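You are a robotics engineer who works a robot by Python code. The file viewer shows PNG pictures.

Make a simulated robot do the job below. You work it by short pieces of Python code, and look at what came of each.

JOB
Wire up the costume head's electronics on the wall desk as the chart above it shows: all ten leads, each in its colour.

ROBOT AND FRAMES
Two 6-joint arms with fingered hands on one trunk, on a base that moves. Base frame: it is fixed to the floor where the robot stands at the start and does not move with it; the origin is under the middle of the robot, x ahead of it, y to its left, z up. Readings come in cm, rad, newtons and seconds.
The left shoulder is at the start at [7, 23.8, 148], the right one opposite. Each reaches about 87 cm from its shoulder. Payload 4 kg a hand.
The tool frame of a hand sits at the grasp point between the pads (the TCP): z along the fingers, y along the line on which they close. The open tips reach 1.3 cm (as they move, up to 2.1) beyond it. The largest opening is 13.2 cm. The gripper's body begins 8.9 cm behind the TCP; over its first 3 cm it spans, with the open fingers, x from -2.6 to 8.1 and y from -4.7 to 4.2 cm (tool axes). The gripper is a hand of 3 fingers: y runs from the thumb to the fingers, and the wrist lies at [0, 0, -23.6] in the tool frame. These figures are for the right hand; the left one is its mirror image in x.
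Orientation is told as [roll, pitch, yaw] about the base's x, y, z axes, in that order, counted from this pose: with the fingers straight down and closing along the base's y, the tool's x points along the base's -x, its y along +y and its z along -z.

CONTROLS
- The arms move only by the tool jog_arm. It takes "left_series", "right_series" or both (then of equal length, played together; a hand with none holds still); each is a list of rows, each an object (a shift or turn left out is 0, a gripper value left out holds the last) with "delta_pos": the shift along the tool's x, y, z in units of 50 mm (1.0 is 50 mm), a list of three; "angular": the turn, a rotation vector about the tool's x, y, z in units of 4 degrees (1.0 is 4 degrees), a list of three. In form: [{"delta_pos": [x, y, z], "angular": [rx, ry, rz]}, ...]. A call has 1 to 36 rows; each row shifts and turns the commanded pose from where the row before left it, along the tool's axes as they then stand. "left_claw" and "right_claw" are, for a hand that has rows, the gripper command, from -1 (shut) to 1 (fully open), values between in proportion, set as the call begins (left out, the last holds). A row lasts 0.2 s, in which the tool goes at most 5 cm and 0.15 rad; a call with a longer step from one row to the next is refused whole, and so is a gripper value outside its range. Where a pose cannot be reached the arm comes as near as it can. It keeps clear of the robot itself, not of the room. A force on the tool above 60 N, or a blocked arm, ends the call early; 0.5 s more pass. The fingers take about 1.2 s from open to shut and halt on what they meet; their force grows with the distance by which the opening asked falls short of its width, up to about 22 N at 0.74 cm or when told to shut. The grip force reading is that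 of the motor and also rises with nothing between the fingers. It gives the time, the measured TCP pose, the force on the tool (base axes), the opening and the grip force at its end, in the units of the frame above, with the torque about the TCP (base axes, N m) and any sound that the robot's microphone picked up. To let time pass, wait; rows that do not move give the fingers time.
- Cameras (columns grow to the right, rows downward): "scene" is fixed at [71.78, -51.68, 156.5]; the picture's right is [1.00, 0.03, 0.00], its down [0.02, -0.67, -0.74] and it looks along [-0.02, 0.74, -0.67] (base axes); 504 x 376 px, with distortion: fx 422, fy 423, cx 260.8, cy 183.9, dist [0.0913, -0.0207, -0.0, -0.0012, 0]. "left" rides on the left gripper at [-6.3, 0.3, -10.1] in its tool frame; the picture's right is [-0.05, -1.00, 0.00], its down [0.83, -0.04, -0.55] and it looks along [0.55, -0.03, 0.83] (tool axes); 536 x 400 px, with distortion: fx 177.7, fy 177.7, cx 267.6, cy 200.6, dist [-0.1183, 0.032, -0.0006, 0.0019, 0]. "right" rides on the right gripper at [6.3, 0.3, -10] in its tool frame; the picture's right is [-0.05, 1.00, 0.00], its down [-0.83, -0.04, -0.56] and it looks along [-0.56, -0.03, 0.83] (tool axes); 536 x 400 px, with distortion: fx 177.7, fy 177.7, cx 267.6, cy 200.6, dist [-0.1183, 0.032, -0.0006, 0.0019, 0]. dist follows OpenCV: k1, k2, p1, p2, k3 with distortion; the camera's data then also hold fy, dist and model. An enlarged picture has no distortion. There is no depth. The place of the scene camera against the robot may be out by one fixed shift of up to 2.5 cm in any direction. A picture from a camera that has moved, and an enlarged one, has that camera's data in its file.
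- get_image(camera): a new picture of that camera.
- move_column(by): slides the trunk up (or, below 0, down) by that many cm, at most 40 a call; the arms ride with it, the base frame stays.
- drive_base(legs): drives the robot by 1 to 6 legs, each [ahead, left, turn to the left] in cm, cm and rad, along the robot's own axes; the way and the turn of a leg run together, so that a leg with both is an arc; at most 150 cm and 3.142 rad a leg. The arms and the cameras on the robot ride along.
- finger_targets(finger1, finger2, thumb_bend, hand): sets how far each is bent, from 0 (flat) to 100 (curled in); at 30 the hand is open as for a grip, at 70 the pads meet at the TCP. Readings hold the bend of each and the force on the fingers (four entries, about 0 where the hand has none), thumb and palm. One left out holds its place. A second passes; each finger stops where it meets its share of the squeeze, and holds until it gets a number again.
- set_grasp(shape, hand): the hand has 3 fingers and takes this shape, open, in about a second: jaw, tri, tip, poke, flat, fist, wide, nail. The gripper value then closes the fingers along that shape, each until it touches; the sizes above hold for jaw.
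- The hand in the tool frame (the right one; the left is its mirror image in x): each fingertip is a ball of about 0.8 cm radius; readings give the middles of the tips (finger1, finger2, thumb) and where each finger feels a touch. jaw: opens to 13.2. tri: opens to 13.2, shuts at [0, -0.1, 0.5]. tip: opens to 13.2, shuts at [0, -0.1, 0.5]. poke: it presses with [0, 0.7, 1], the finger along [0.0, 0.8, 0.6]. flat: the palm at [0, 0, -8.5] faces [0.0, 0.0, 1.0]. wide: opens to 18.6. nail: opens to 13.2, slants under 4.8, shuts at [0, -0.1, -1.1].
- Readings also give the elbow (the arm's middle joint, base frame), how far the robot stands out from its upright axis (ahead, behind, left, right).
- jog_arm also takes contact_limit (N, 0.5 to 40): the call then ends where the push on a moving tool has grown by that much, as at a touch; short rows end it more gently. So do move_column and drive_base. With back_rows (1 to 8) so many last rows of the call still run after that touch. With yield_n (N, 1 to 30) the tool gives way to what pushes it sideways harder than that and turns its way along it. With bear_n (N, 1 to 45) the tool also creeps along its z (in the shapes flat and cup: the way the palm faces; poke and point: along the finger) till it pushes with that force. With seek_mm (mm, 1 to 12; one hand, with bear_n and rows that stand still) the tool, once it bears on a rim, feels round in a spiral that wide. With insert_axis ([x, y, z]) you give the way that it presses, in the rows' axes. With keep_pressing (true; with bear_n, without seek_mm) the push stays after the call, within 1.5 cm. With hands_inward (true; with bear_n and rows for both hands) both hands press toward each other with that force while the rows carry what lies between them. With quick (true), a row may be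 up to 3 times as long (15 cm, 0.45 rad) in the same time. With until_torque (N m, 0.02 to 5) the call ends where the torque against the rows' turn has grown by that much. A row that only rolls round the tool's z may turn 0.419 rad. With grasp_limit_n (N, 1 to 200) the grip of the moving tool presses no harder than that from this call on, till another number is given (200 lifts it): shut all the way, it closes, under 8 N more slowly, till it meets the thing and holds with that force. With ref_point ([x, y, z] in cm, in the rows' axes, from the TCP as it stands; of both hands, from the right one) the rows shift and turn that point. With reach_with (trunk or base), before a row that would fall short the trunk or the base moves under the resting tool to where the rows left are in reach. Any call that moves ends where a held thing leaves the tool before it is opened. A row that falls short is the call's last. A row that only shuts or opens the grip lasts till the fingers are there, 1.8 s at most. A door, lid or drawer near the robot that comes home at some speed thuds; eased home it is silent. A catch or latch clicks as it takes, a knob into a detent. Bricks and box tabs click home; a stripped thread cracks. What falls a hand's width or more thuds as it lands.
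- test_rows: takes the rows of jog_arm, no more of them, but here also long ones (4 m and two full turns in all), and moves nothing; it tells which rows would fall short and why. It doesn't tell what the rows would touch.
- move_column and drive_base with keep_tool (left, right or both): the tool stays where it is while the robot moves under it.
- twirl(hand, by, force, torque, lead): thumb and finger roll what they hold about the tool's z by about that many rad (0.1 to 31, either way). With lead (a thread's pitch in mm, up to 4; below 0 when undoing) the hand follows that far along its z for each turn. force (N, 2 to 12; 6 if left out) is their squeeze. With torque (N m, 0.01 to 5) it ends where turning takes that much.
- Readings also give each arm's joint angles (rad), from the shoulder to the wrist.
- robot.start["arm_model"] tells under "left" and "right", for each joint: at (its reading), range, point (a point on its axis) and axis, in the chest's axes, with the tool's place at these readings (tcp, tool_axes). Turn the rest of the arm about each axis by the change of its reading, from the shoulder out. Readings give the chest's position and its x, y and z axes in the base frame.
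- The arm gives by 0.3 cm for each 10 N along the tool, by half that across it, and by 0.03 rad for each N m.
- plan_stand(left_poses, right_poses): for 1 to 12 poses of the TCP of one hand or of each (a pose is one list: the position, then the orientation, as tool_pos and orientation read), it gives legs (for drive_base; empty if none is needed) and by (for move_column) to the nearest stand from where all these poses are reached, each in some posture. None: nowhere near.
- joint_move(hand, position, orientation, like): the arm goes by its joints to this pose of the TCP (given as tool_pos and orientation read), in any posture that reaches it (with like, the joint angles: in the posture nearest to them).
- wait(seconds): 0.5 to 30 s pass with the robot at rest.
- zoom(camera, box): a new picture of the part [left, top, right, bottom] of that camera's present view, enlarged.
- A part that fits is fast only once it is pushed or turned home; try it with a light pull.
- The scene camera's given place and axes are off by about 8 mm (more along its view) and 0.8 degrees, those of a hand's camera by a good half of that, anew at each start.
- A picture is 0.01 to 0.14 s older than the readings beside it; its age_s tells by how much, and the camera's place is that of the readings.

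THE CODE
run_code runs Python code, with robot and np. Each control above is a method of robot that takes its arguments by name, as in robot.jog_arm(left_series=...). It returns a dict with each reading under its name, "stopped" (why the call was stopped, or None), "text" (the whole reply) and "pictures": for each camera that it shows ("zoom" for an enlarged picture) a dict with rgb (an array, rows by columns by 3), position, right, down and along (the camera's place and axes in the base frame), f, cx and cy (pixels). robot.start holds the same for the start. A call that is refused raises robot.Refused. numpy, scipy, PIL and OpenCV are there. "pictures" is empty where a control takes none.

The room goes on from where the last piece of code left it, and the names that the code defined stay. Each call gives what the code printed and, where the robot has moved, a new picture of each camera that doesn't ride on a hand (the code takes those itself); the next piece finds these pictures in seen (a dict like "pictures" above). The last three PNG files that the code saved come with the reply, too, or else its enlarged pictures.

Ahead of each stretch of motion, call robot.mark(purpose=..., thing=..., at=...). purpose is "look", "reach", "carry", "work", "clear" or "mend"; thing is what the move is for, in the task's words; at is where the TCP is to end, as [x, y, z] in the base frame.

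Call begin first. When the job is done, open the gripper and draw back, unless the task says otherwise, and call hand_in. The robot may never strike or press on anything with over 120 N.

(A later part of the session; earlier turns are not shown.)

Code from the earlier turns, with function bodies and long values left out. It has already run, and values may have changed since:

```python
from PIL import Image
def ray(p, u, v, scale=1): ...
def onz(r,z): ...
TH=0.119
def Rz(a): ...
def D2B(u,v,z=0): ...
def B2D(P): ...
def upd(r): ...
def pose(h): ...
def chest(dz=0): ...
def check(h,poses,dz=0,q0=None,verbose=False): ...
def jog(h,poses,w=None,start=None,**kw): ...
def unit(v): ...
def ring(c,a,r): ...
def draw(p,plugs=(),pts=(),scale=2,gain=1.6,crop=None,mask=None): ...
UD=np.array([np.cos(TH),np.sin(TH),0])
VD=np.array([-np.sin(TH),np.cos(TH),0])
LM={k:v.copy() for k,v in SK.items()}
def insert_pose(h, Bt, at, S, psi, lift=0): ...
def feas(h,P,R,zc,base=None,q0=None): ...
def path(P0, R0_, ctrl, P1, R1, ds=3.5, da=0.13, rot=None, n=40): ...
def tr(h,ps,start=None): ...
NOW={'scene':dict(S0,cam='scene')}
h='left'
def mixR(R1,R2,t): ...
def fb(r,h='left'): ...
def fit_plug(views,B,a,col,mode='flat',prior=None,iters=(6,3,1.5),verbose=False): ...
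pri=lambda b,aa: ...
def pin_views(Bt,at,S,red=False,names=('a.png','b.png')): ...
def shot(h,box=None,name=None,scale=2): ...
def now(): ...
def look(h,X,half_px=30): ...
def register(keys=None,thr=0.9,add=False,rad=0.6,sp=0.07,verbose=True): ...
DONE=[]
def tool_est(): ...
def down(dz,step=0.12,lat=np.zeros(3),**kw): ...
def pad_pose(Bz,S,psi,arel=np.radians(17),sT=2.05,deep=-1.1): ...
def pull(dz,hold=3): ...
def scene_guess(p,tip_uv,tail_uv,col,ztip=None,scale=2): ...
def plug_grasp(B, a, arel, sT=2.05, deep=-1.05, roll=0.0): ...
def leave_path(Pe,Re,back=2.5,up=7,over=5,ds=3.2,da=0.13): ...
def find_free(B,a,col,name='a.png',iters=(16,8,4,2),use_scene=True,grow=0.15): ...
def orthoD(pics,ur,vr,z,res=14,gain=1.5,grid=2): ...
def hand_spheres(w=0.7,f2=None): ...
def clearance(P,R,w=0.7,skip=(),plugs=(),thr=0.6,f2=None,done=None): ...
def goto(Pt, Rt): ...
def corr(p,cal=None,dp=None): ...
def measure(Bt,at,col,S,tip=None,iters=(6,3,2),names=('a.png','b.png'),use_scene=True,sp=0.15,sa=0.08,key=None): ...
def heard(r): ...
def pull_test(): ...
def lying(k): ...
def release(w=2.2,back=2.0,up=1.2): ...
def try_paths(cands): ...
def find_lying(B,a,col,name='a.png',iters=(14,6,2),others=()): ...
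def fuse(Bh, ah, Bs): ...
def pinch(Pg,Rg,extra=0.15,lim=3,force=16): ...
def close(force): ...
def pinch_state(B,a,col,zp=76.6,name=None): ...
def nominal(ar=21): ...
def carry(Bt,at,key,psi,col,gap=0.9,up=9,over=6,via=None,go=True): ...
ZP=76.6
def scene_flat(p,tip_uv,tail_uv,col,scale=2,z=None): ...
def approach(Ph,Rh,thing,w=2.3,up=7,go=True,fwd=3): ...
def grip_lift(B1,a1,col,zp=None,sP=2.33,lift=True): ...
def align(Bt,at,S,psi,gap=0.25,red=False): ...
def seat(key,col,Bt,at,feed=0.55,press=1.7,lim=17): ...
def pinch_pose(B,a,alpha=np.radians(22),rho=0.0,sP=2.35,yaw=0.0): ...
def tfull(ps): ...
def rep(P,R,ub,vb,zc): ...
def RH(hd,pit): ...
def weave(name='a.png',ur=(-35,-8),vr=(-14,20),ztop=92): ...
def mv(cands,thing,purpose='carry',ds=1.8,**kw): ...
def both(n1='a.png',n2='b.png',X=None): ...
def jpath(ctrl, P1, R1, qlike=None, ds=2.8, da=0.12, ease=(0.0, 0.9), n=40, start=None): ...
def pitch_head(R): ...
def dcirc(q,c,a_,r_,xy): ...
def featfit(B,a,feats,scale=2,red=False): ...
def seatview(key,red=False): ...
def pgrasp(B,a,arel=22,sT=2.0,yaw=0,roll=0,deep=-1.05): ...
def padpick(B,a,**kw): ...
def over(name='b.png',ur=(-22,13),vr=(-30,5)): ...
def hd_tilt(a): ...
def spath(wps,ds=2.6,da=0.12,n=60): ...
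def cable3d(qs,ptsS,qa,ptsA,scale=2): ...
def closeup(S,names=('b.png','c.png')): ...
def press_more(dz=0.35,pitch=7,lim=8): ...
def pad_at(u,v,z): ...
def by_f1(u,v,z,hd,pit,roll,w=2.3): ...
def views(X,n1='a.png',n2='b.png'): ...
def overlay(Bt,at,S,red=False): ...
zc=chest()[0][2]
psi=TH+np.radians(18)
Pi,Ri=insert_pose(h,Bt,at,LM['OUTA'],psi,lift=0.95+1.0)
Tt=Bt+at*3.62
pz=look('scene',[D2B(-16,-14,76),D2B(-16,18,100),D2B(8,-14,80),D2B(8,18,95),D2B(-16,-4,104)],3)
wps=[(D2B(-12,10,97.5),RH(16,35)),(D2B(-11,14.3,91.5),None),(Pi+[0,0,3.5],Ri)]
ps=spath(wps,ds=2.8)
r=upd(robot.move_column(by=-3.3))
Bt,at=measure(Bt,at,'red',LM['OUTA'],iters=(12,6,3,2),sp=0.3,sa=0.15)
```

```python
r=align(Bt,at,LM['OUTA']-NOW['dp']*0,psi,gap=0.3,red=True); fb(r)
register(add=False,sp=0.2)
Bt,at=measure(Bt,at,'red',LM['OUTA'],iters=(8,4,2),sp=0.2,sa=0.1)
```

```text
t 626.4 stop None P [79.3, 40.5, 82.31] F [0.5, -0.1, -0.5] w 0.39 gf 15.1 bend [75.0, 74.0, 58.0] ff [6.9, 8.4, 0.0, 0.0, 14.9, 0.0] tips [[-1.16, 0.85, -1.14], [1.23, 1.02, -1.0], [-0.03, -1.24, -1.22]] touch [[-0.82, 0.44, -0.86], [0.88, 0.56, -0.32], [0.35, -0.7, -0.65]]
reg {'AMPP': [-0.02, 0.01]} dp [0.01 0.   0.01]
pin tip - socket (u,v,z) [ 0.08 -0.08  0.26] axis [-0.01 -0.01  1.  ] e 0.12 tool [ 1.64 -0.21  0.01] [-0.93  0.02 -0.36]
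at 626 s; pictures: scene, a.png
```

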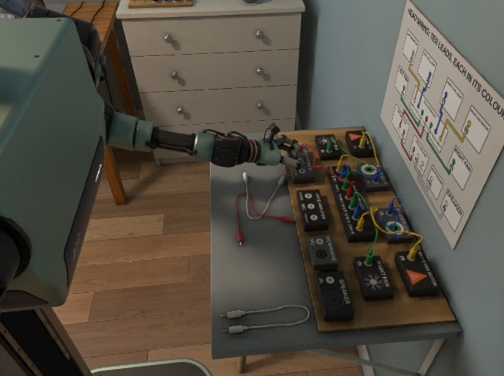

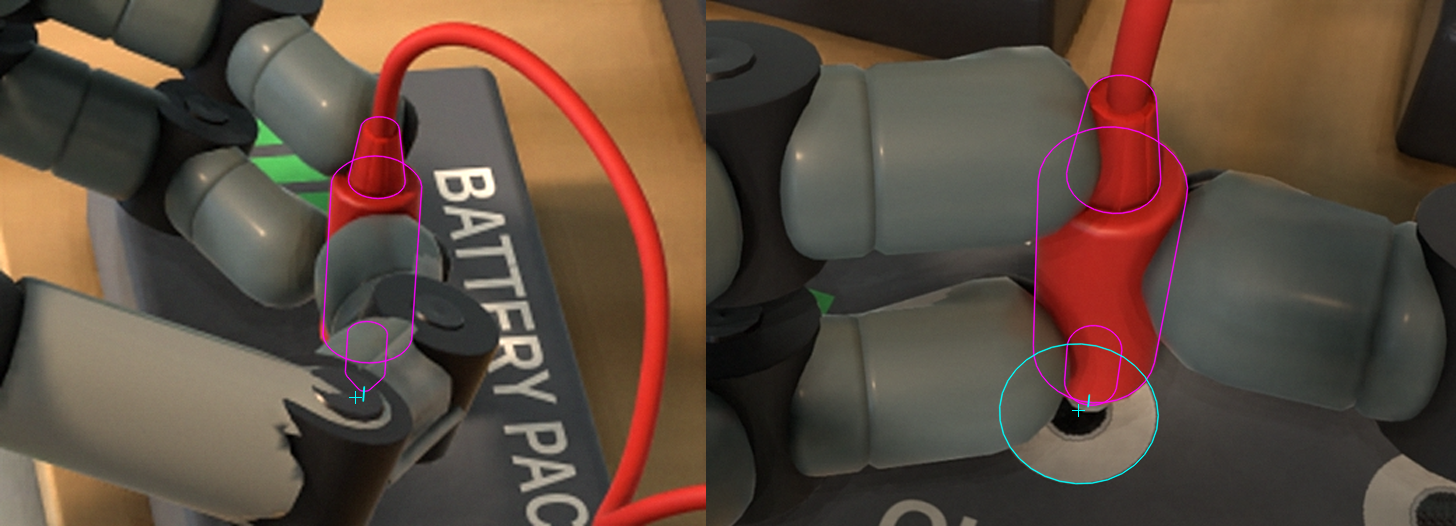

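```python
NOW['d']=np.array([0.06,-0.07,0.26])
ok=seat('OUTA','red',Bt,at,feed=0.4,press=1.3); print(ok)
if ok:
    F=pull_test()
seatview('OUTA',True)
```

```text
feed: depth 0.29 [0.2, -0.5, 3.4] False []
t 629.9 stop None P [79.38, 40.41, 81.02] F [0.4, 4.0, 17.6] w 0.25 gf 21.8 bend [75.0, 73.0, 88.0] ff [15.3, 13.3, 0.1, 0.1, 20.7, 0.1] tips [[-1.16, 0.85, -1.14], [1.23, 1.02, -1.0], [0.08, -1.17, -1.24]] touch [[-0.85, 0.4, -0.82], [1.03, 0.47, -0.33], [0.22, -0.63, -0.58]]
  >> ['heard: snap']
depth 1.03
True
pull F -8.4 moved 0.20 []
at 632 s; pictures: scene, a.png
```

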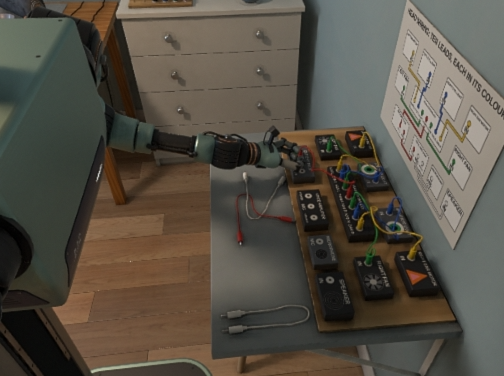

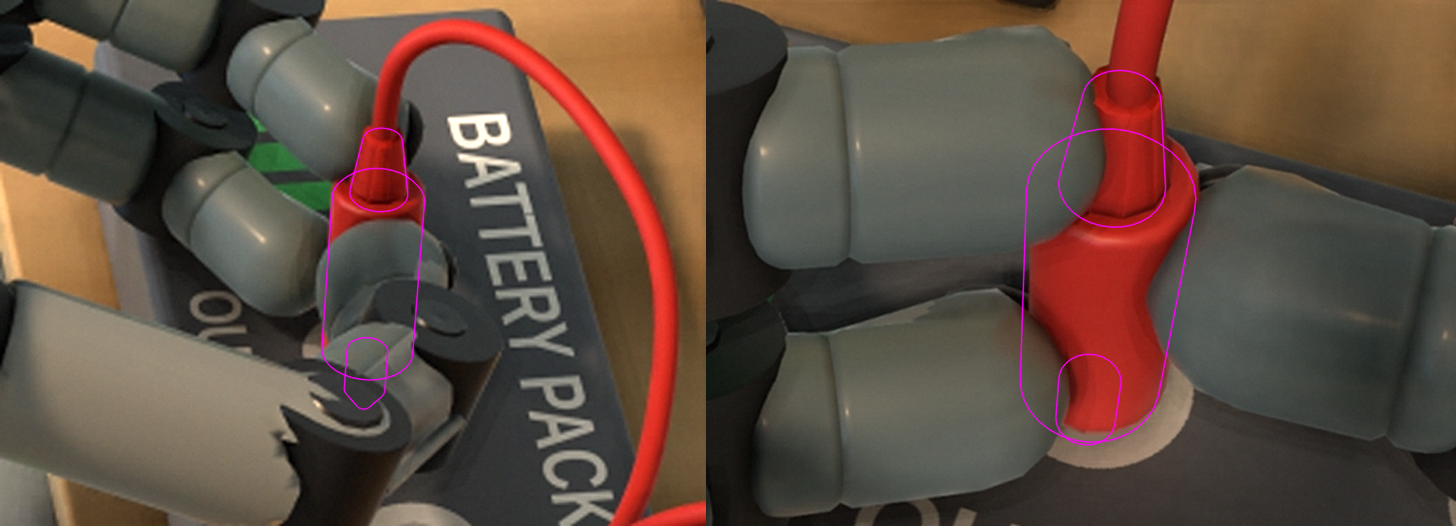

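```python
DONE.append('OUTA')
P,R=pose(h); r=jog(h,[(P-[0,0,0.2],R),(P-[0,0,0.3],R)]); fb(r)
r=release(w=2.3,back=2.4,up=1.8)
seatview('OUTA',True)
pW=look('scene',[D2B(-31,-9,76),D2B(-31,17,76),D2B(2,17,86),D2B(2,-9,80)],3)
Image.fromarray(draw(corr(pW),gain=2.0,scale=2)).save('b.png')
```

```text
t 632.2 stop None P [79.29, 40.54, 81.22] F [2.7, -2.3, -4.7] w 0.18 gf 22.3 bend [75.0, 74.0, 58.0] ff [9.3, 10.2, 0.0, 0.0, 22.1, 0.0] tips [[-1.16, 0.85, -1.14], [1.22, 0.85, -0.92], [-0.05, -1.27, -1.16]] touch [[-0.86, 0.34, -0.76], [0.67, 0.52, -0.25], [0.32, -0.71, -0.51]]
release None [-0.4, -0.2, -0.1] [0.0, 0.0, 0.0, 0.0, 0.1, 0.0] []
at 636 s; pictures: scene, a.png, b.png
```

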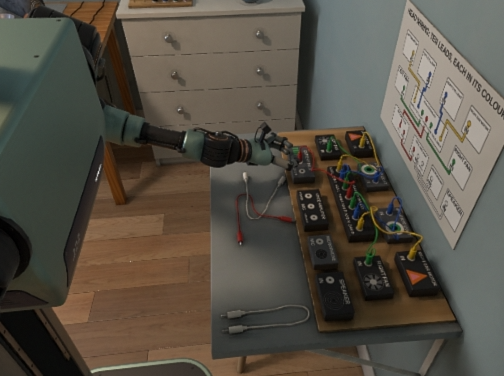

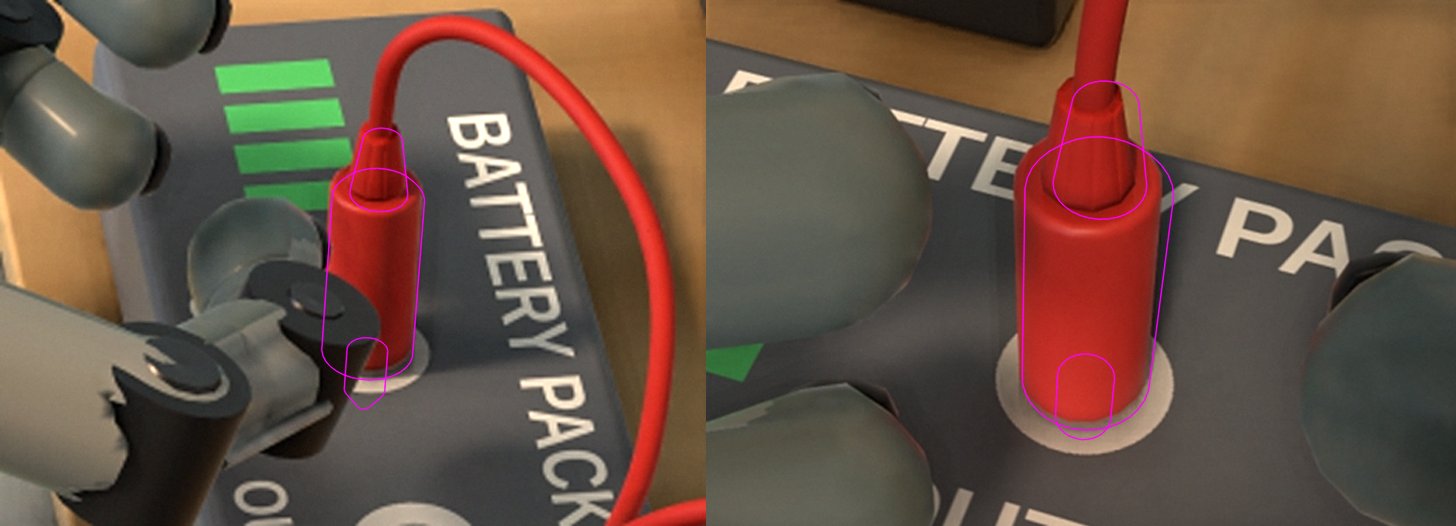

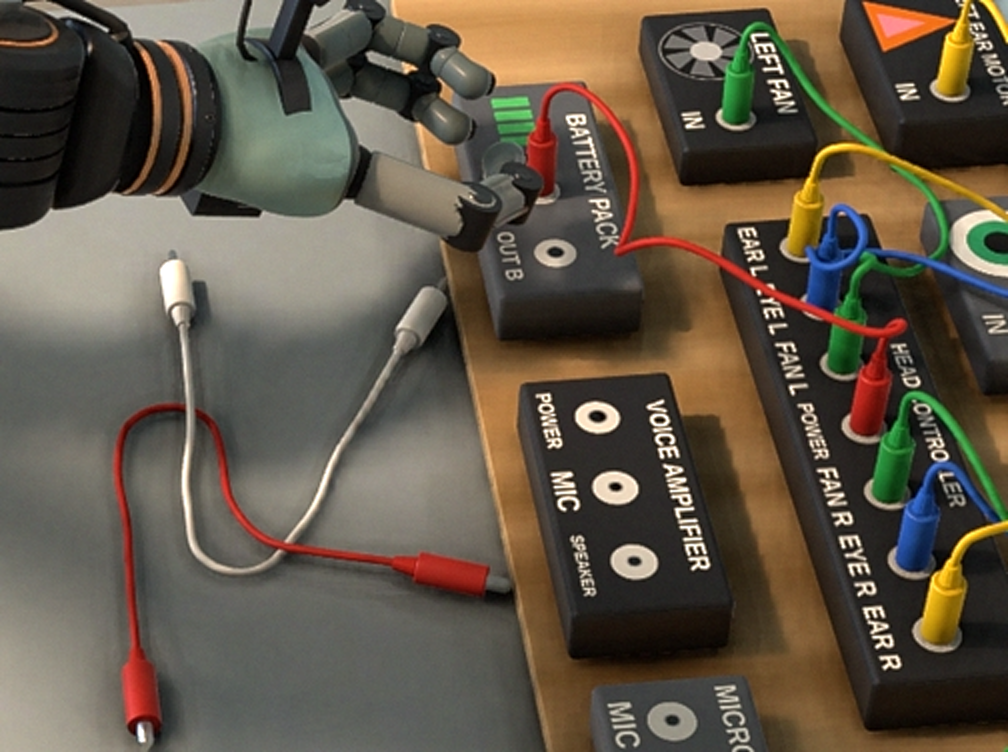

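```python
ims=[]
for k in ('OUTA','POW','FANR','EARR'):
    p=look('scene',[LM[k]-[0,0,0.8],LM[k]+[0,0,4],LM[k]+UD*1.5,LM[k]-UD*1.5],2); q=corr(p)
    im=draw(q,[(LM[k],np.array([0,0,1.]),k in('OUTA','POW'))],pts=[ring(LM[k],[0,0,1],0.86)],gain=2.0,scale=2); ims.append(im[:,300:710])
Image.fromarray(np.hstack(ims)).save('a.png')
register(verbose=True)
p=look('left',[LM['OUTA']-[0,0,0.5],LM['OUTA']+[0,0,1.0],LM['OUTA']+VD*1.2,LM['OUTA']-VD*1.2,LM['OUTA']-UD*1.2],3); q=corr(p,dp=NOW['dp'])
Image.fromarray(draw(q,pts=[ring(LM['OUTA'],[0,0,1],0.86),ring(LM['OUTA'],[0,0,1],0.615)],gain=1.6,scale=2)).save('b.png')
print(Rz(-TH)@(q['position']-LM['OUTA']))
```

```text
reg {'AMPM': [0.13, 0.16]} dp [-0.13 -0.13  0.03]
[-8.55 -2.17 12.26]
at 636 s; pictures: a.png, b.png
```

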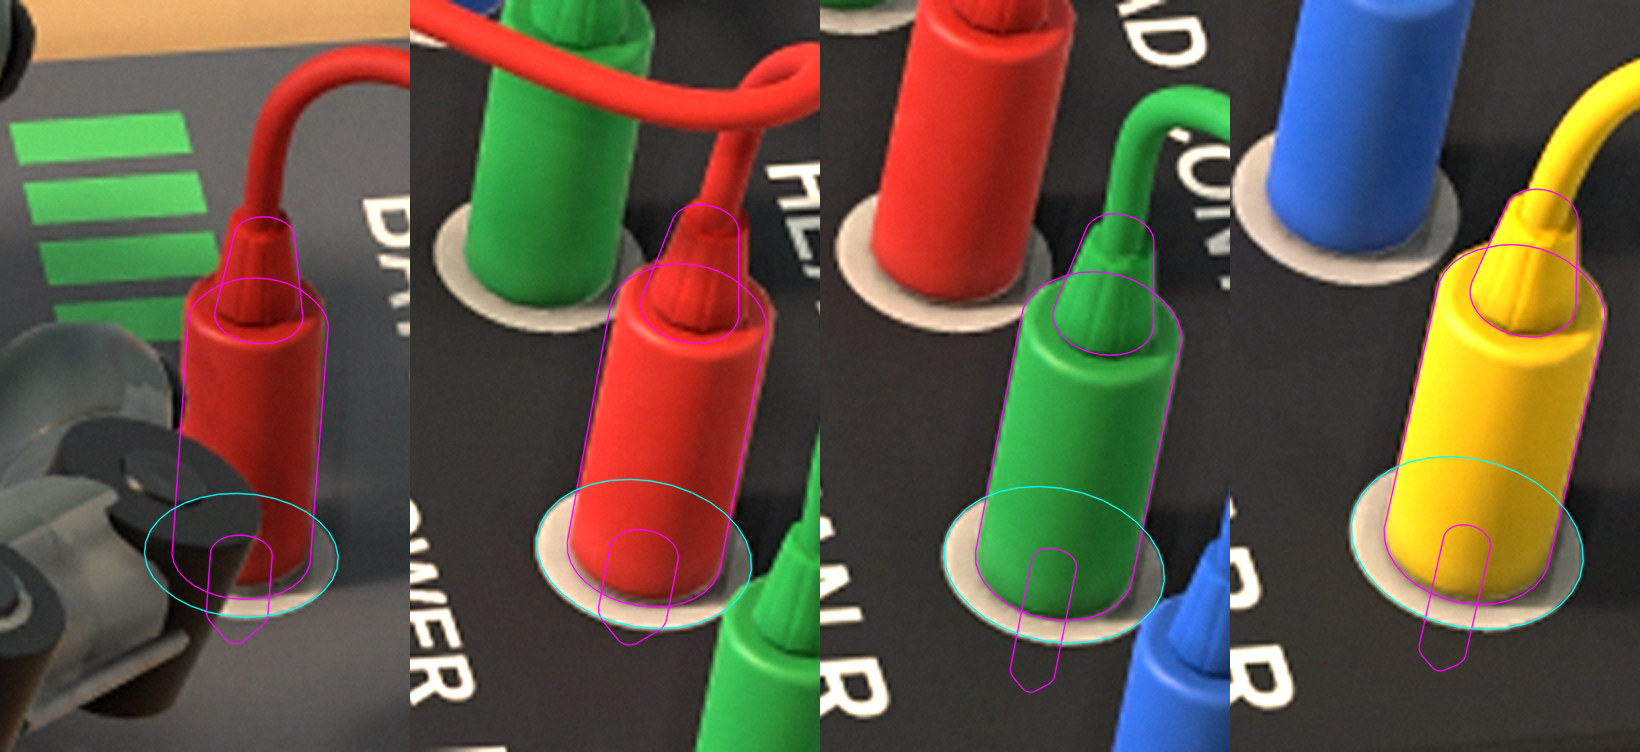

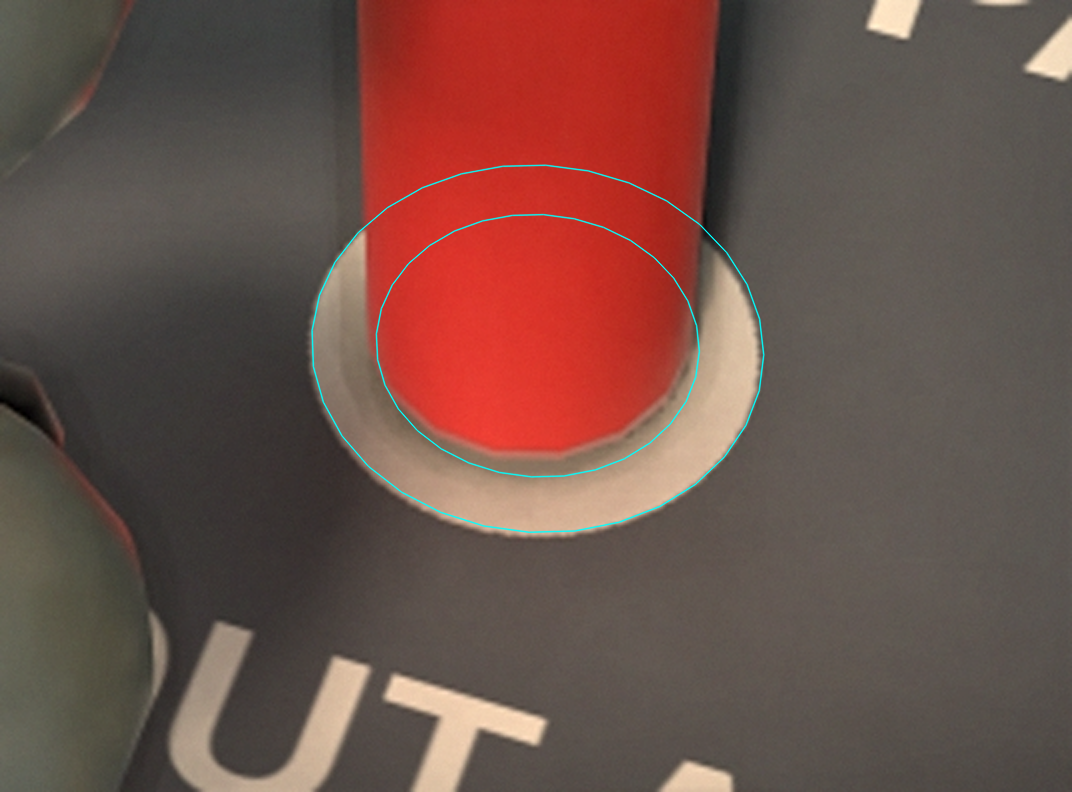

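```python
Bt2=np.array([1.85,-0.15,-0.1]); at2=unit(np.array([-0.92,0.0,-0.39]))
Pi,Ri=insert_pose(h,Bt2,at2,LM['OUTA']+[0,0,0.1],psi); print(clearance(Pi,Ri,2.3,skip=('OUTA',)))
Pc,Rc=goto(Pi,Ri); P,R=pose(h)
robot.mark(purpose='work',thing='red plug in battery OUT A, press home',at=Pc.tolist())
ps=path(P,R,[Pc+[0,0,0.3]-unit(Rc[:,2]*[1,1,0])*1.2],Pc,Rc,ds=0.6); r=jog(h,ps,contact_limit=4); fb(r)
r=close(200)
z0=pose(h)[0][2]
r=down(1.5,step=0.15,contact_limit=17); fb(r); print('went',z0-pose(h)[0][2])
p=look('left',[LM['OUTA']-[0,0,0.5],LM['OUTA']+[0,0,1.0],LM['OUTA']+VD*1.2,LM['OUTA']-VD*1.2,LM['OUTA']-UD*1.2],3); register(); q=corr(p,dp=NOW['dp'])
Image.fromarray(draw(q,pts=[ring(LM['OUTA'],[0,0,1],0.86),ring(LM['OUTA'],[0,0,1],0.615)],gain=1.6,scale=2)).save('b.png')
k='OUTA'; p=look('scene',[LM[k]-[0,0,0.8],LM[k]+[0,0,4],LM[k]+UD*1.5,LM[k]-UD*1.5],2); q=corr(p)
Image.fromarray(draw(q,[(LM[k],np.array([0,0,1.]),True)],pts=[ring(LM[k],[0,0,1],0.86)],gain=2.0,scale=2)).save('a.png')
```

```text
{'bat': 0.26}
t 637.7 stop None P [79.54, 40.71, 81.33] F [-0.1, -0.1, -0.3] w 2.37 gf 0.1 bend [68.0, 68.0, 52.0] ff [0.0, 0.0, 0.0, 0.1, 0.0, 0.1] tips [[-1.21, 2.01, -1.07], [1.26, 1.86, -1.03], [-0.06, -2.1, -1.19]] touch None
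t 639.2 stop None P [79.45, 40.75, 81.41] F [-0.57, 0.25, 0.15] w 0.52 gf 22.1 bend [75.0, 73.0, 89.0] ff [6.8, 10.5, 0.0, 0.0, 16.4, 0.0] tips [[-1.2, 0.73, -1.21], [1.2, 0.91, -1.15], [0.0, -1.32, -1.33]] touch [[-1.03, 0.3, -1.37], [1.06, 0.5, -0.44], [0.12, -0.66, -0.92]]
t 641.5 stop stopped in row 9 (left hand): the force on the tool changed by as much as was asked; the commanded pose now lies on the row's line, as far along as the tool got P [79.53, 40.64, 81.07] F [-1.1, 0.5, 3.7] w 0.49 gf 21.8 bend [75.0, 73.0, 89.0] ff [9.7, 12.9, 0.1, 0.0, 20.6, 0.1] tips [[-1.2, 0.73, -1.21], [1.25, 1.19, -1.01], [0.03, -1.16, -1.25]] touch [[-0.97, 0.35, -1.28], [1.43, 0.5, -0.48], [0.19, -0.67, -1.01]]
  >> ["stopped in row 9 (left hand): the force on the tool changed by as much as was asked; the commanded pose now lies on the row's line, as far along as the tool got"]
went 0.3400000000000034
reg {'AMPP': [-0.01, 0.08]} dp [-0.02 -0.04  0.03]
at 641 s; pictures: scene, b.png, a.png
```

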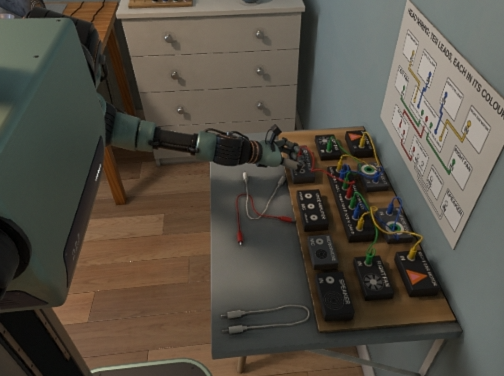

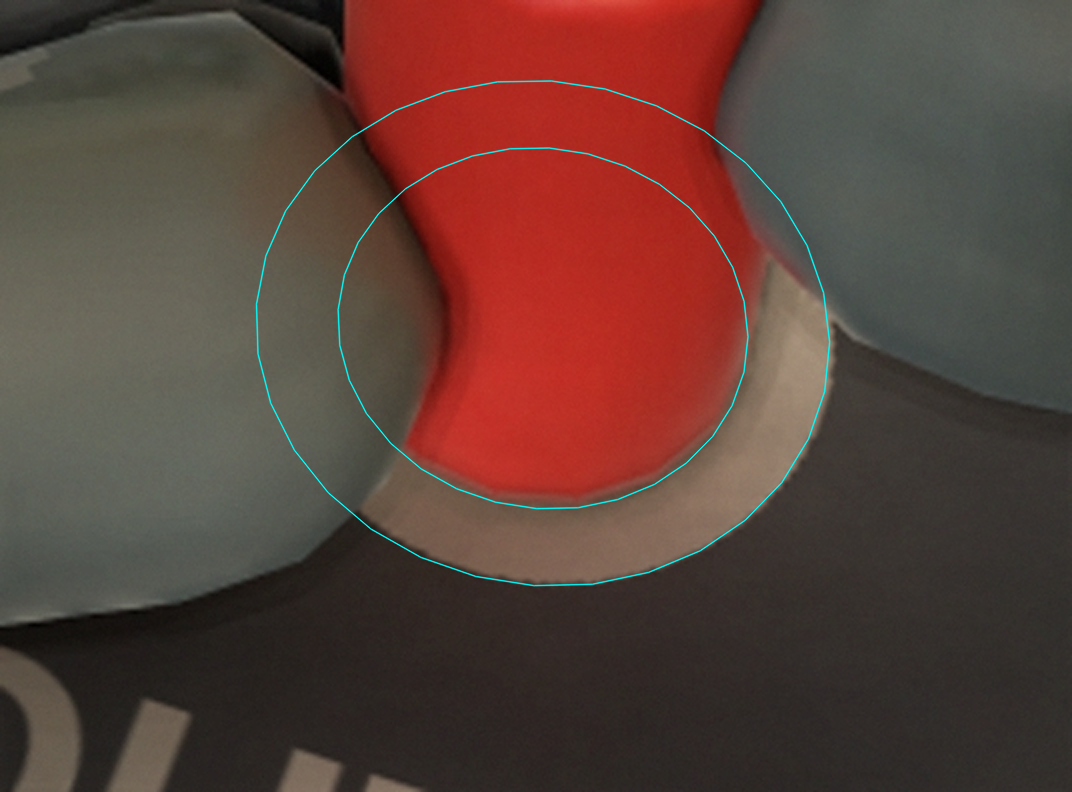

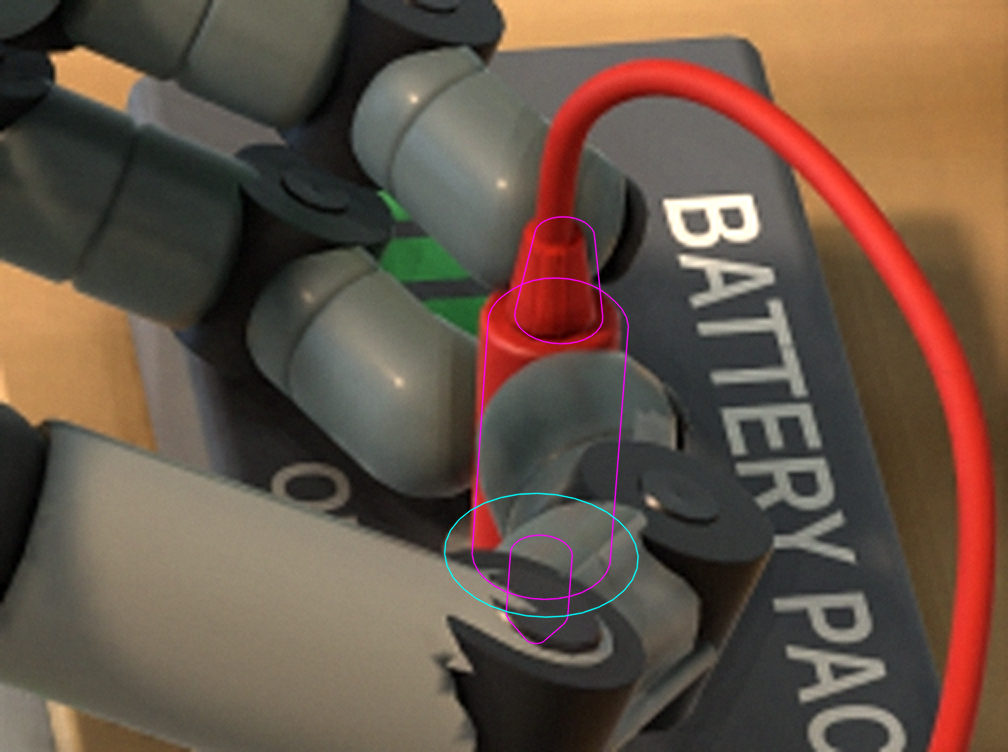

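```python
r=release(w=2.3,back=2.4,up=1.8)
pW=look('scene',[D2B(-31,-9,76),D2B(-31,17,76),D2B(-12,17,78),D2B(-12,-9,78)],3)
wn=scene_flat(pW,(318,100),(333,198),'white')
wf=scene_flat(pW,(678,136),(615,232),'white')
rn=scene_flat(pW,(286,748),(272,617),'red')
rf=scene_flat(pW,(759,537),(605,505),'red')
Image.fromarray(draw(corr(pW),[(*wn,False),(*wf,False),(*rn,True),(*rf,True)],gain=2.0,scale=2)).save('a.png')
for nm,(B,a) in (('wn',wn),('wf',wf),('rn',rn),('rf',rf)):
    Pg,Rg,_,_=pinch_pose(B,a)
    for zc in (125.4,129,133,137):
        s=feas(h,Pg,Rg,zc); print(nm,zc,s[0].round(2),round(s[1],2),clearance(Pg,Rg,2.3))
```

```text
release None [0.9, 0.1, 0.6] [0.0, 0.1, 0.1, 0.0, 0.0, 0.1] []
scene [-25.52  16.78  76.6 ] heading -94.0 len 4.82 (5.02) e 0.41
scene [-14.9  12.6  76.6] heading -119.8 len 5.06 (5.02) e 0.17
scene [-28.28  -9.11  76.6 ] heading 91.4 len 4.78 (4.57) e 0.24
scene [-15.05  -3.52  76.6 ] heading 158.5 len 4.62 (4.57) e 0.11
wn 125.4 [-0.24  0.62  0.    1.92  0.22 -1.66  0.11] 0.0 {'desk': 0.2}
wn 129 [-0.23  0.54  0.    1.81  0.14 -1.57  0.06] 0.0 {'desk': 0.2}
wn 133 [-0.21  0.47  0.    1.69  0.07 -1.47  0.03] 0.0 {'desk': 0.2}
wn 137 [-0.18  0.4   0.    1.54  0.01 -1.35  0.01] 0.0 {'desk': 0.2}
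wf 125.4 [-0.01  0.4   0.    1.76  0.06 -1.57 -0.47] 0.0 {'bat': -1.63, 'board': -0.29, 'desk': 0.2}
wf 129 [-0.02  0.36  0.    1.66  0.02 -1.46 -0.48] 0.0 {'bat': -1.63, 'board': -0.29, 'desk': 0.2}
wf 133 [-0.01  0.32  0.    1.53 -0.02 -1.34 -0.48] 0.0 {'bat': -1.63, 'board': -0.29, 'desk': 0.2}
wf 137 [ 0.02  0.28  0.    1.38 -0.06 -1.22 -0.48] 0.0 {'bat': -1.63, 'board': -0.29, 'desk': 0.2}
rn 125.4 [-0.26  0.52  0.    1.83  1.04 -1.5   3.  ] 6.71 {'desk': 0.2}
rn 129 [-0.26  0.44  0.    1.77  0.92 -1.48  3.  ] 5.22 {'desk': 0.2}
rn 133 [-0.25  0.37  0.    1.69  0.83 -1.43  3.  ] 3.6 {'desk': 0.2}
rn 137 [-0.24  0.31  0.    1.59  0.75 -1.37  3.  ] 2.07 {'desk': 0.2}
rf 125.4 [-0.17  0.36  0.    1.94  0.45 -1.38 -1.81] 0.0 {'desk': 0.2}
rf 129 [-0.17  0.31  0.    1.84  0.42 -1.29 -1.87] 0.0 {'desk': 0.2}
rf 133 [-0.16  0.27  0.    1.71  0.4  -1.18 -1.93] 0.0 {'desk': 0.2}
rf 137 [-0.14  0.24  0.    1.57  0.39 -1.07 -1.99] 0.0 {'desk': 0.2}
at 644 s; pictures: scene, a.png
```

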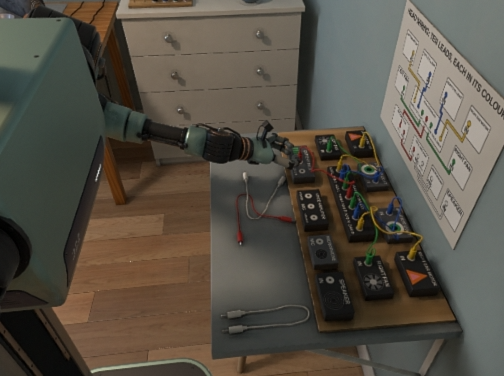

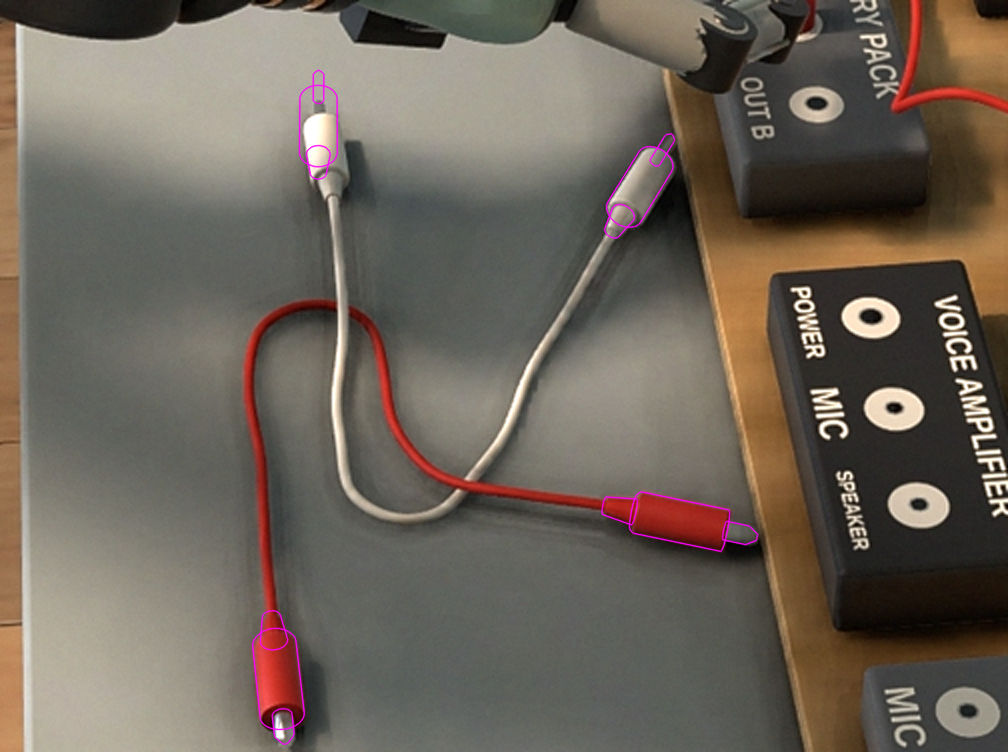

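```python
q=corr(pW); T=onz(ray(q,318,100,2),ZP); E=onz(ray(q,333,197,2),ZP); a=unit(E-T); B=(T+a*1.4+E-a*3.62)/2; wn=(B,a); print(B2D(B),hd_tilt(a))
Pg,Rg,_,_=pinch_pose(B,a)
P,R=pose(h); Ph=Pg+[0,0,3.2]; f=unit(R[:,2]*[1,1,0])
ps=path(P,R,[P-f*4+[0,0,4],Ph+[0,0,8]+UD*2],Ph,Rg,ds=3.0,da=0.13,rot=[(0.15,mixR(R,Rg,0.08)),(0.85,mixR(R,Rg,0.92))])
print(len(ps),tr(h,ps),check(h,ps),[(i,clearance(p,r_,2.3,thr=1.5)) for i,(p,r_) in enumerate(ps) if clearance(p,r_,2.3,thr=1.5)])
check(h,ps,verbose=True)
```

```text
[-25.49  15.45  76.6 ] (-88.1, 0.0)
18 left hand would fall short: row 6, 7, 8, 9, 10, 11 (row 6: joint 6 at its end (1 is at the shoulder); short by 0.8 cm and 0.105 rad; another posture of the arm reaches the last pose; with reach_with the robot looks for a place from which the rows are in reach) (np.float64(1.71), np.float64(0.0), np.float64(0.3), array([-1.15,  2.48,  0.  ,  2.  ,  1.08, -0.63,  1.47])) []
[76.15 39.34 84.03] [-0.51  0.81  0.    1.92 -0.38 -0.53  2.77] 0.0 0.23
[75.14 39.01 84.68] [-0.58  0.95  0.    1.98 -0.28 -0.56  2.73] 0.0 0.27
[74.45 38.8  85.03] [-0.64  1.09  0.    2.01 -0.19 -0.58  2.69] 0.0 0.31
[73.72 38.6  85.32] [-0.71  1.27  0.    2.04 -0.15 -0.59  2.73] 0.0 0.27
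[72.98 38.4  85.55] [-0.86  1.56  0.    2.07 -0.22 -0.61  3.  ] 0.2 0.0
[72.23 38.21 85.72] [-0.83  1.57  0.    2.08 -0.04 -0.62  2.75] 0.95 0.25
[71.46 38.03 85.82] [-0.78  1.57  0.    2.09  0.17 -0.64  2.47] 1.47 0.37
[70.69 37.86 85.85] [-0.73  1.57  0.    2.1   0.37 -0.68  2.21] 1.71 0.42
[69.93 37.7  85.81] [-0.69  1.57  0.    2.1   0.54 -0.73  1.97] 1.71 0.41
[69.18 37.54 85.69] [-0.66  1.57  0.    2.1   0.68 -0.79  1.76] 1.48 0.41
[68.44 37.4  85.49] [-0.64  1.57  0.    2.11  0.77 -0.85  1.59] 1.06 0.41
[67.73 37.26 85.21] [-0.62  1.57  0.    2.11  0.83 -0.9   1.45] 0.5 0.4
[67.05 37.14 84.84] [-0.71  1.74  0.    2.11  0.88 -0.83  1.47] 0.0 0.4
[66.4  37.02 84.38] [-0.83  1.97  0.    2.1   0.92 -0.74  1.54] 0.0 0.32
[65.8  36.92 83.82] [-0.91  2.13  0.    2.08  0.97 -0.7   1.55] 0.0 0.24
[65.24 36.83 83.17] [-0.98  2.26  0.    2.06  1.02 -0.67  1.52] 0.0 0.17
[64.49 36.72 81.96] [-1.07  2.39  0.    2.03  1.06 -0.65  1.51] 0.0 0.08
[63.68 36.61 79.74] [-1.15  2.48  0.    2.    1.08 -0.63  1.47] 0.77 0.0
at 644 s; pictures: scene
```

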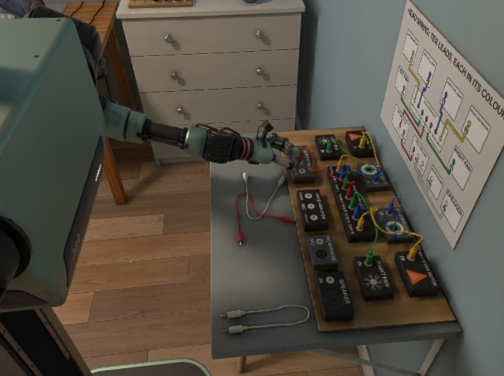

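```python
P,R=pose(h); P8=P+[0,0,8]
for ctrl,rot in (([P8-f*2+[0,0,0.5],Ph+[0,0,8]+UD*4],[(0.35,RH(-8,55)),(0.85,mixR(R,Rg,0.95))]),([Ph+[0,0,8]+UD*5],[(0.4,RH(-20,55)),(0.85,mixR(R,Rg,0.95))])):
    ps=path(P8,R,ctrl,Ph,Rg,ds=3.0,da=0.13,rot=rot)
    print(len(ps),check(h,ps,dz=8),[(i,clearance(p,r_,2.3,thr=2.5)) for i,(p,r_) in enumerate(ps) if clearance(p,r_,2.3,thr=2.5)])
check(h,ps,dz=8,verbose=True)
print(clearance(P,R,2.3,thr=3))
```

```text
19 (np.float64(0.0), np.float64(0.316), np.float64(0.28), array([-0.19,  0.46,  0.  ,  1.76,  0.07, -1.61,  0.12])) []
19 (np.float64(0.0), np.float64(0.25), np.float64(0.39), array([-0.19,  0.46,  0.  ,  1.76,  0.07, -1.61,  0.12])) []
[76.41 39.55 90.51] [-0.49  0.79  0.    1.86 -0.33 -0.46  2.75] 0.0 0.25
[75.43 39.26 90.09] [-0.54  0.91  0.    1.88 -0.14 -0.42  2.65] 0.0 0.36
[74.47 38.99 89.64] [-0.59  1.03  0.    1.88  0.07 -0.38  2.52] 0.0 0.49
[73.53 38.73 89.16] [-0.63  1.13  0.    1.87  0.32 -0.34  2.32] 0.0 0.53
[72.63 38.49 88.64] [-0.65  1.21  0.    1.85  0.66 -0.31  2.02] 0.0 0.51
[71.75 38.25 88.09] [-0.64  1.26  0.    1.82  1.04 -0.35  1.63] 0.0 0.51
[70.93 38.05 87.54] [-0.59  1.25  0.    1.79  1.26 -0.47  1.35] 0.0 0.56
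[70.34 37.9  87.11] [-0.54  1.22  0.    1.79  1.22 -0.59  1.26] 0.0 0.61
[69.78 37.76 86.67] [-0.49  1.17  0.    1.8   1.16 -0.73  1.18] 0.0 0.66
[69.23 37.64 86.22] [-0.44  1.12  0.    1.81  1.08 -0.87  1.1 ] 0.0 0.71
[68.69 37.51 85.75] [-0.38  1.05  0.    1.81  1.   -1.    1.01] 0.0 0.7
[68.17 37.4  85.27] [-0.33  0.98  0.    1.82  0.91 -1.13  0.92] 0.0 0.7
[67.65 37.29 84.78] [-0.29  0.91  0.    1.82  0.81 -1.25  0.82] 0.0 0.69
[67.15 37.18 84.26] [-0.25  0.84  0.    1.82  0.71 -1.36  0.72] 0.0 0.65
[66.66 37.09 83.73] [-0.22  0.76  0.    1.82  0.59 -1.45  0.6 ] 0.0 0.56
[66.19 37.   83.19] [-0.2   0.69  0.    1.82  0.46 -1.52  0.48] 0.0 0.48
[65.73 36.91 82.63] [-0.18  0.61  0.    1.82  0.33 -1.58  0.36] 0.0 0.43
[65.23 36.83 82.  ] [-0.17  0.53  0.    1.81  0.2  -1.61  0.23] 0.0 0.39
[63.68 36.61 79.74] [-0.19  0.46  0.    1.76  0.07 -1.61  0.12] 0.0 0.4
{'bat': 1.78, 'pOUTA': 1.53}
at 644 s; pictures: none, as the robot has not moved
```

```python
robot.mark(purpose='reach',thing='white lead, near plug',at=Pg.tolist())
r=upd(robot.move_column(by=8)); fb(r)
P,R=pose(h)
ps=path(P,R,[P-f*2+[0,0,0.5],Ph+[0,0,8]+UD*4],Ph,Rg,ds=3.0,da=0.13,rot=[(0.35,RH(-8,55)),(0.85,mixR(R,Rg,0.95))]); t=tr(h,ps); print(t)
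if 'short' not in t:
    r=jog(h,ps); fb(r)
    register(add=False,sp=0.2)
    (wn2,)=find_lying(*wn,'white')
    views([wn[0]-wn[1]*2,wn[0]+wn[1]*4.5],'b.png','c.png')
```

```text
t 645.8 stop None P [77.39, 39.66, 90.81] F [0.2, -0.4, 0.5] w 2.35 gf 0.2 bend [69.0, 68.0, 52.0] ff [0.1, 0.0, 0.1, 0.0, 0.0, 0.1] tips [[-1.18, 1.91, -1.09], [1.17, 2.03, -1.07], [0.04, -2.08, -1.24]] touch None
every row is in reach
t 649.9 stop None P [63.67, 36.59, 79.76] F [1.3, 0.3, -0.9] w 2.35 gf 0.1 bend [69.0, 68.0, 52.0] ff [0.0, 0.1, 0.0, 0.1, 0.0, 0.0] tips [[-1.18, 1.91, -1.09], [1.17, 2.03, -1.07], [0.04, -2.08, -1.24]] touch None
reg {} dp [0. 0. 0.]
white [-26.5   18.23  76.6 ] moved [-1.01  2.78] heading -81.8 e 0.60
at 650 s; pictures: scene, a.png, b.png, c.png
```

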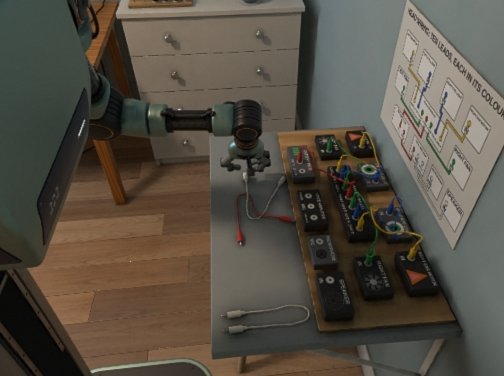

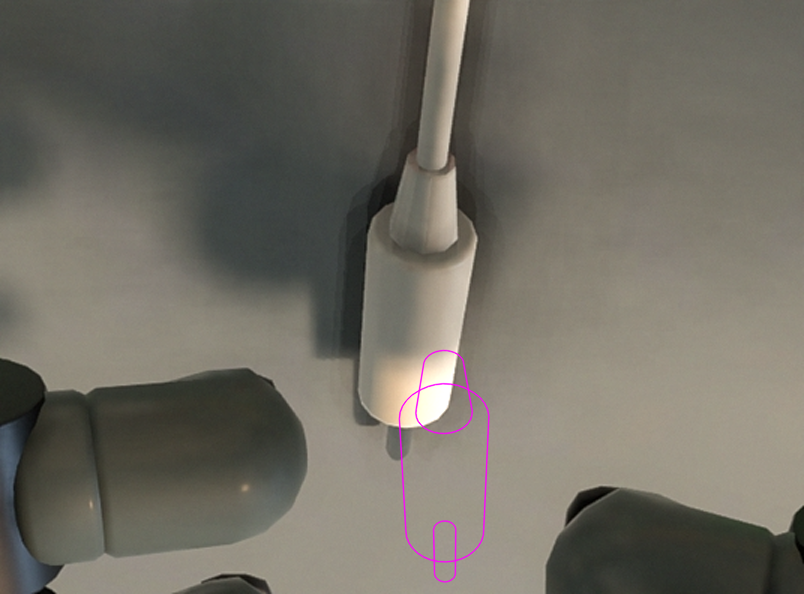

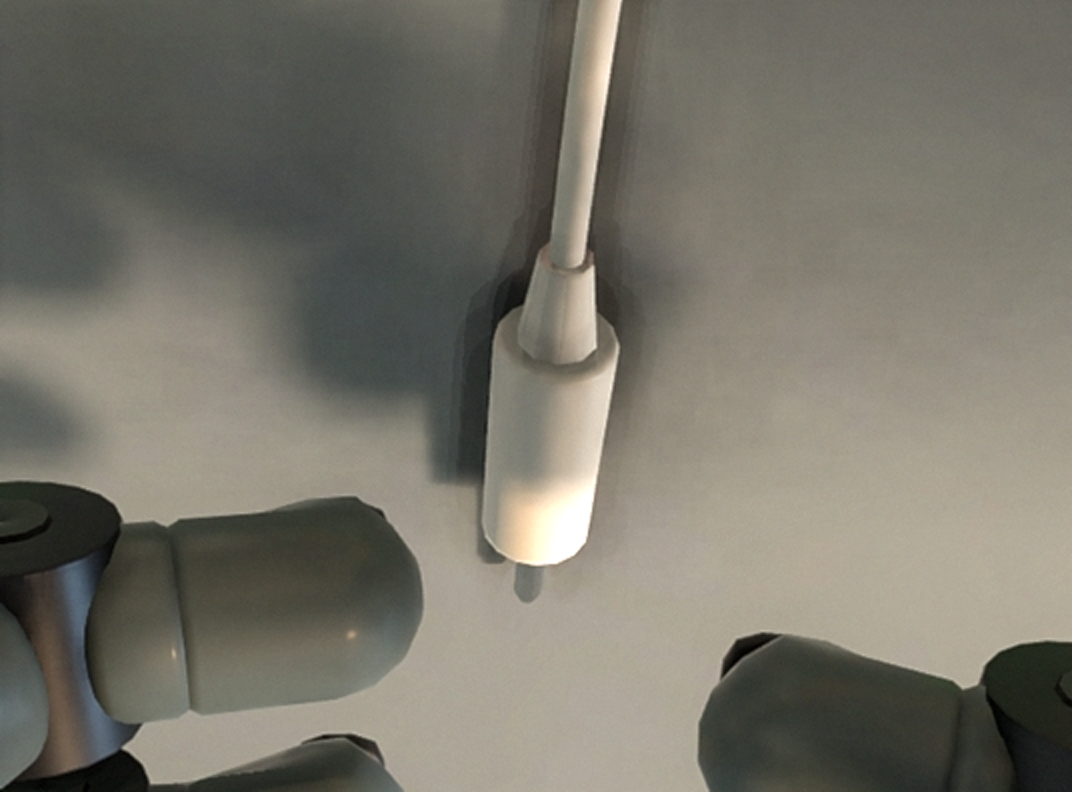

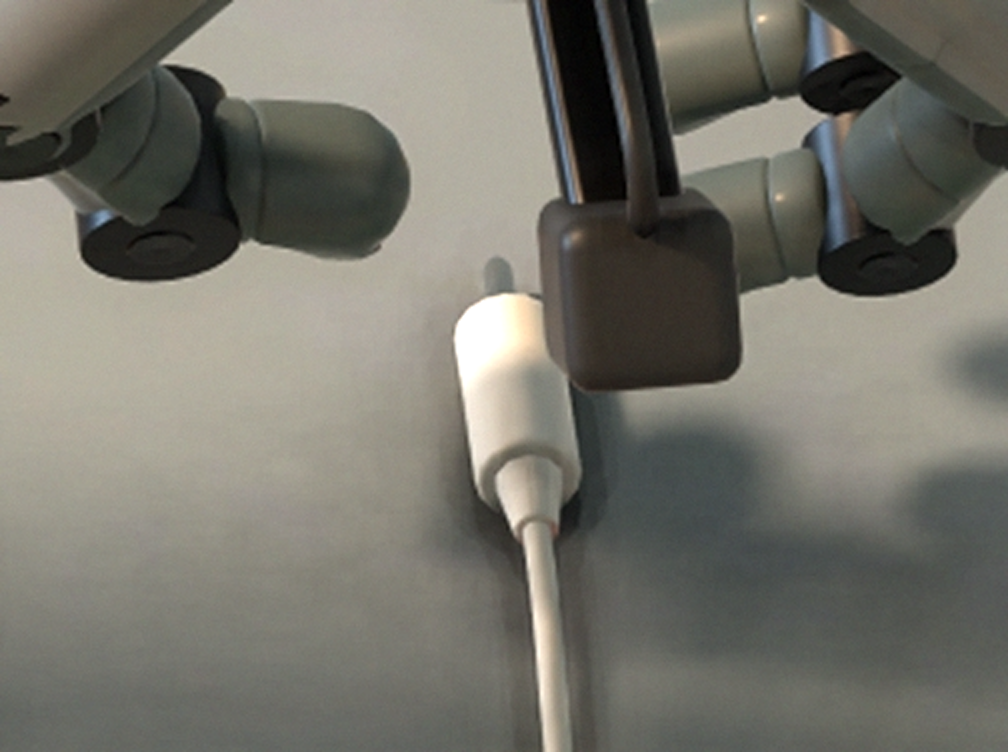

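```python
qa,qs=views([wn[0]-wn[1]*2,wn[0]+wn[1]*4.5],'b.png','c.png')
Fa={'body':[(492,345),(488,420),(484,500),(487,537),(510,558),(540,565),(570,559),(588,535),(597,480),(610,400),(619,350)],'pin':[(515,580),(527,602),(542,580)],'top':[(540,252),(594,258),(567,274)],'base':[(519,340),(597,347),(558,365)]}
Fs={'body':[(455,335),(462,400),(474,475),(500,293),(580,465),(572,410)],'pin':[(498,257),(485,280),(512,280)]}
B,a=featfit(*wn,[(qa,Fa),(qs,Fs)]); print(B2D(B),hd_tilt(a))
B_,a_=featfit(*wn,[(qa,Fa)]); print(B2D(B_),hd_tilt(a_))
Image.fromarray(np.hstack([draw(qs,[(B,a,False)],gain=2,scale=1.4),draw(qa,[(B,a,False)],gain=1.5,scale=1.4)[:526]])).save('a.png')
```

```text
res [ 0.  -0.3 -0.7 -1.2 -1.2 -0.7  0.5  0.2 -0.2 -0.8 -0.5 -0.5 -0.3 -0.4 -1.1 -1.  -0.2 -0.5  0.6  0.5 -0.  -0.1 -0.4  2.4  0.6  0.9  2.4 -1.2  0.3  0.  -0.7
  0.5  0.  -0.2]
[-25.52  15.05  76.75] (-88.3, 3.0)
res [ 0.7  0.4 -0.  -0.4 -0.4 -0.1  0.9  0.3 -0.  -0.5 -0.  -0.1 -0.1 -0.7 -0.7 -0.6 -0.8 -0.2  0.8  0.5 -0.1 -0.4  0.2  0.  -0.1]
[-25.54  15.19  76.61] (-88.3, 2.4)
at 650 s; pictures: b.png, c.png, a.png
```

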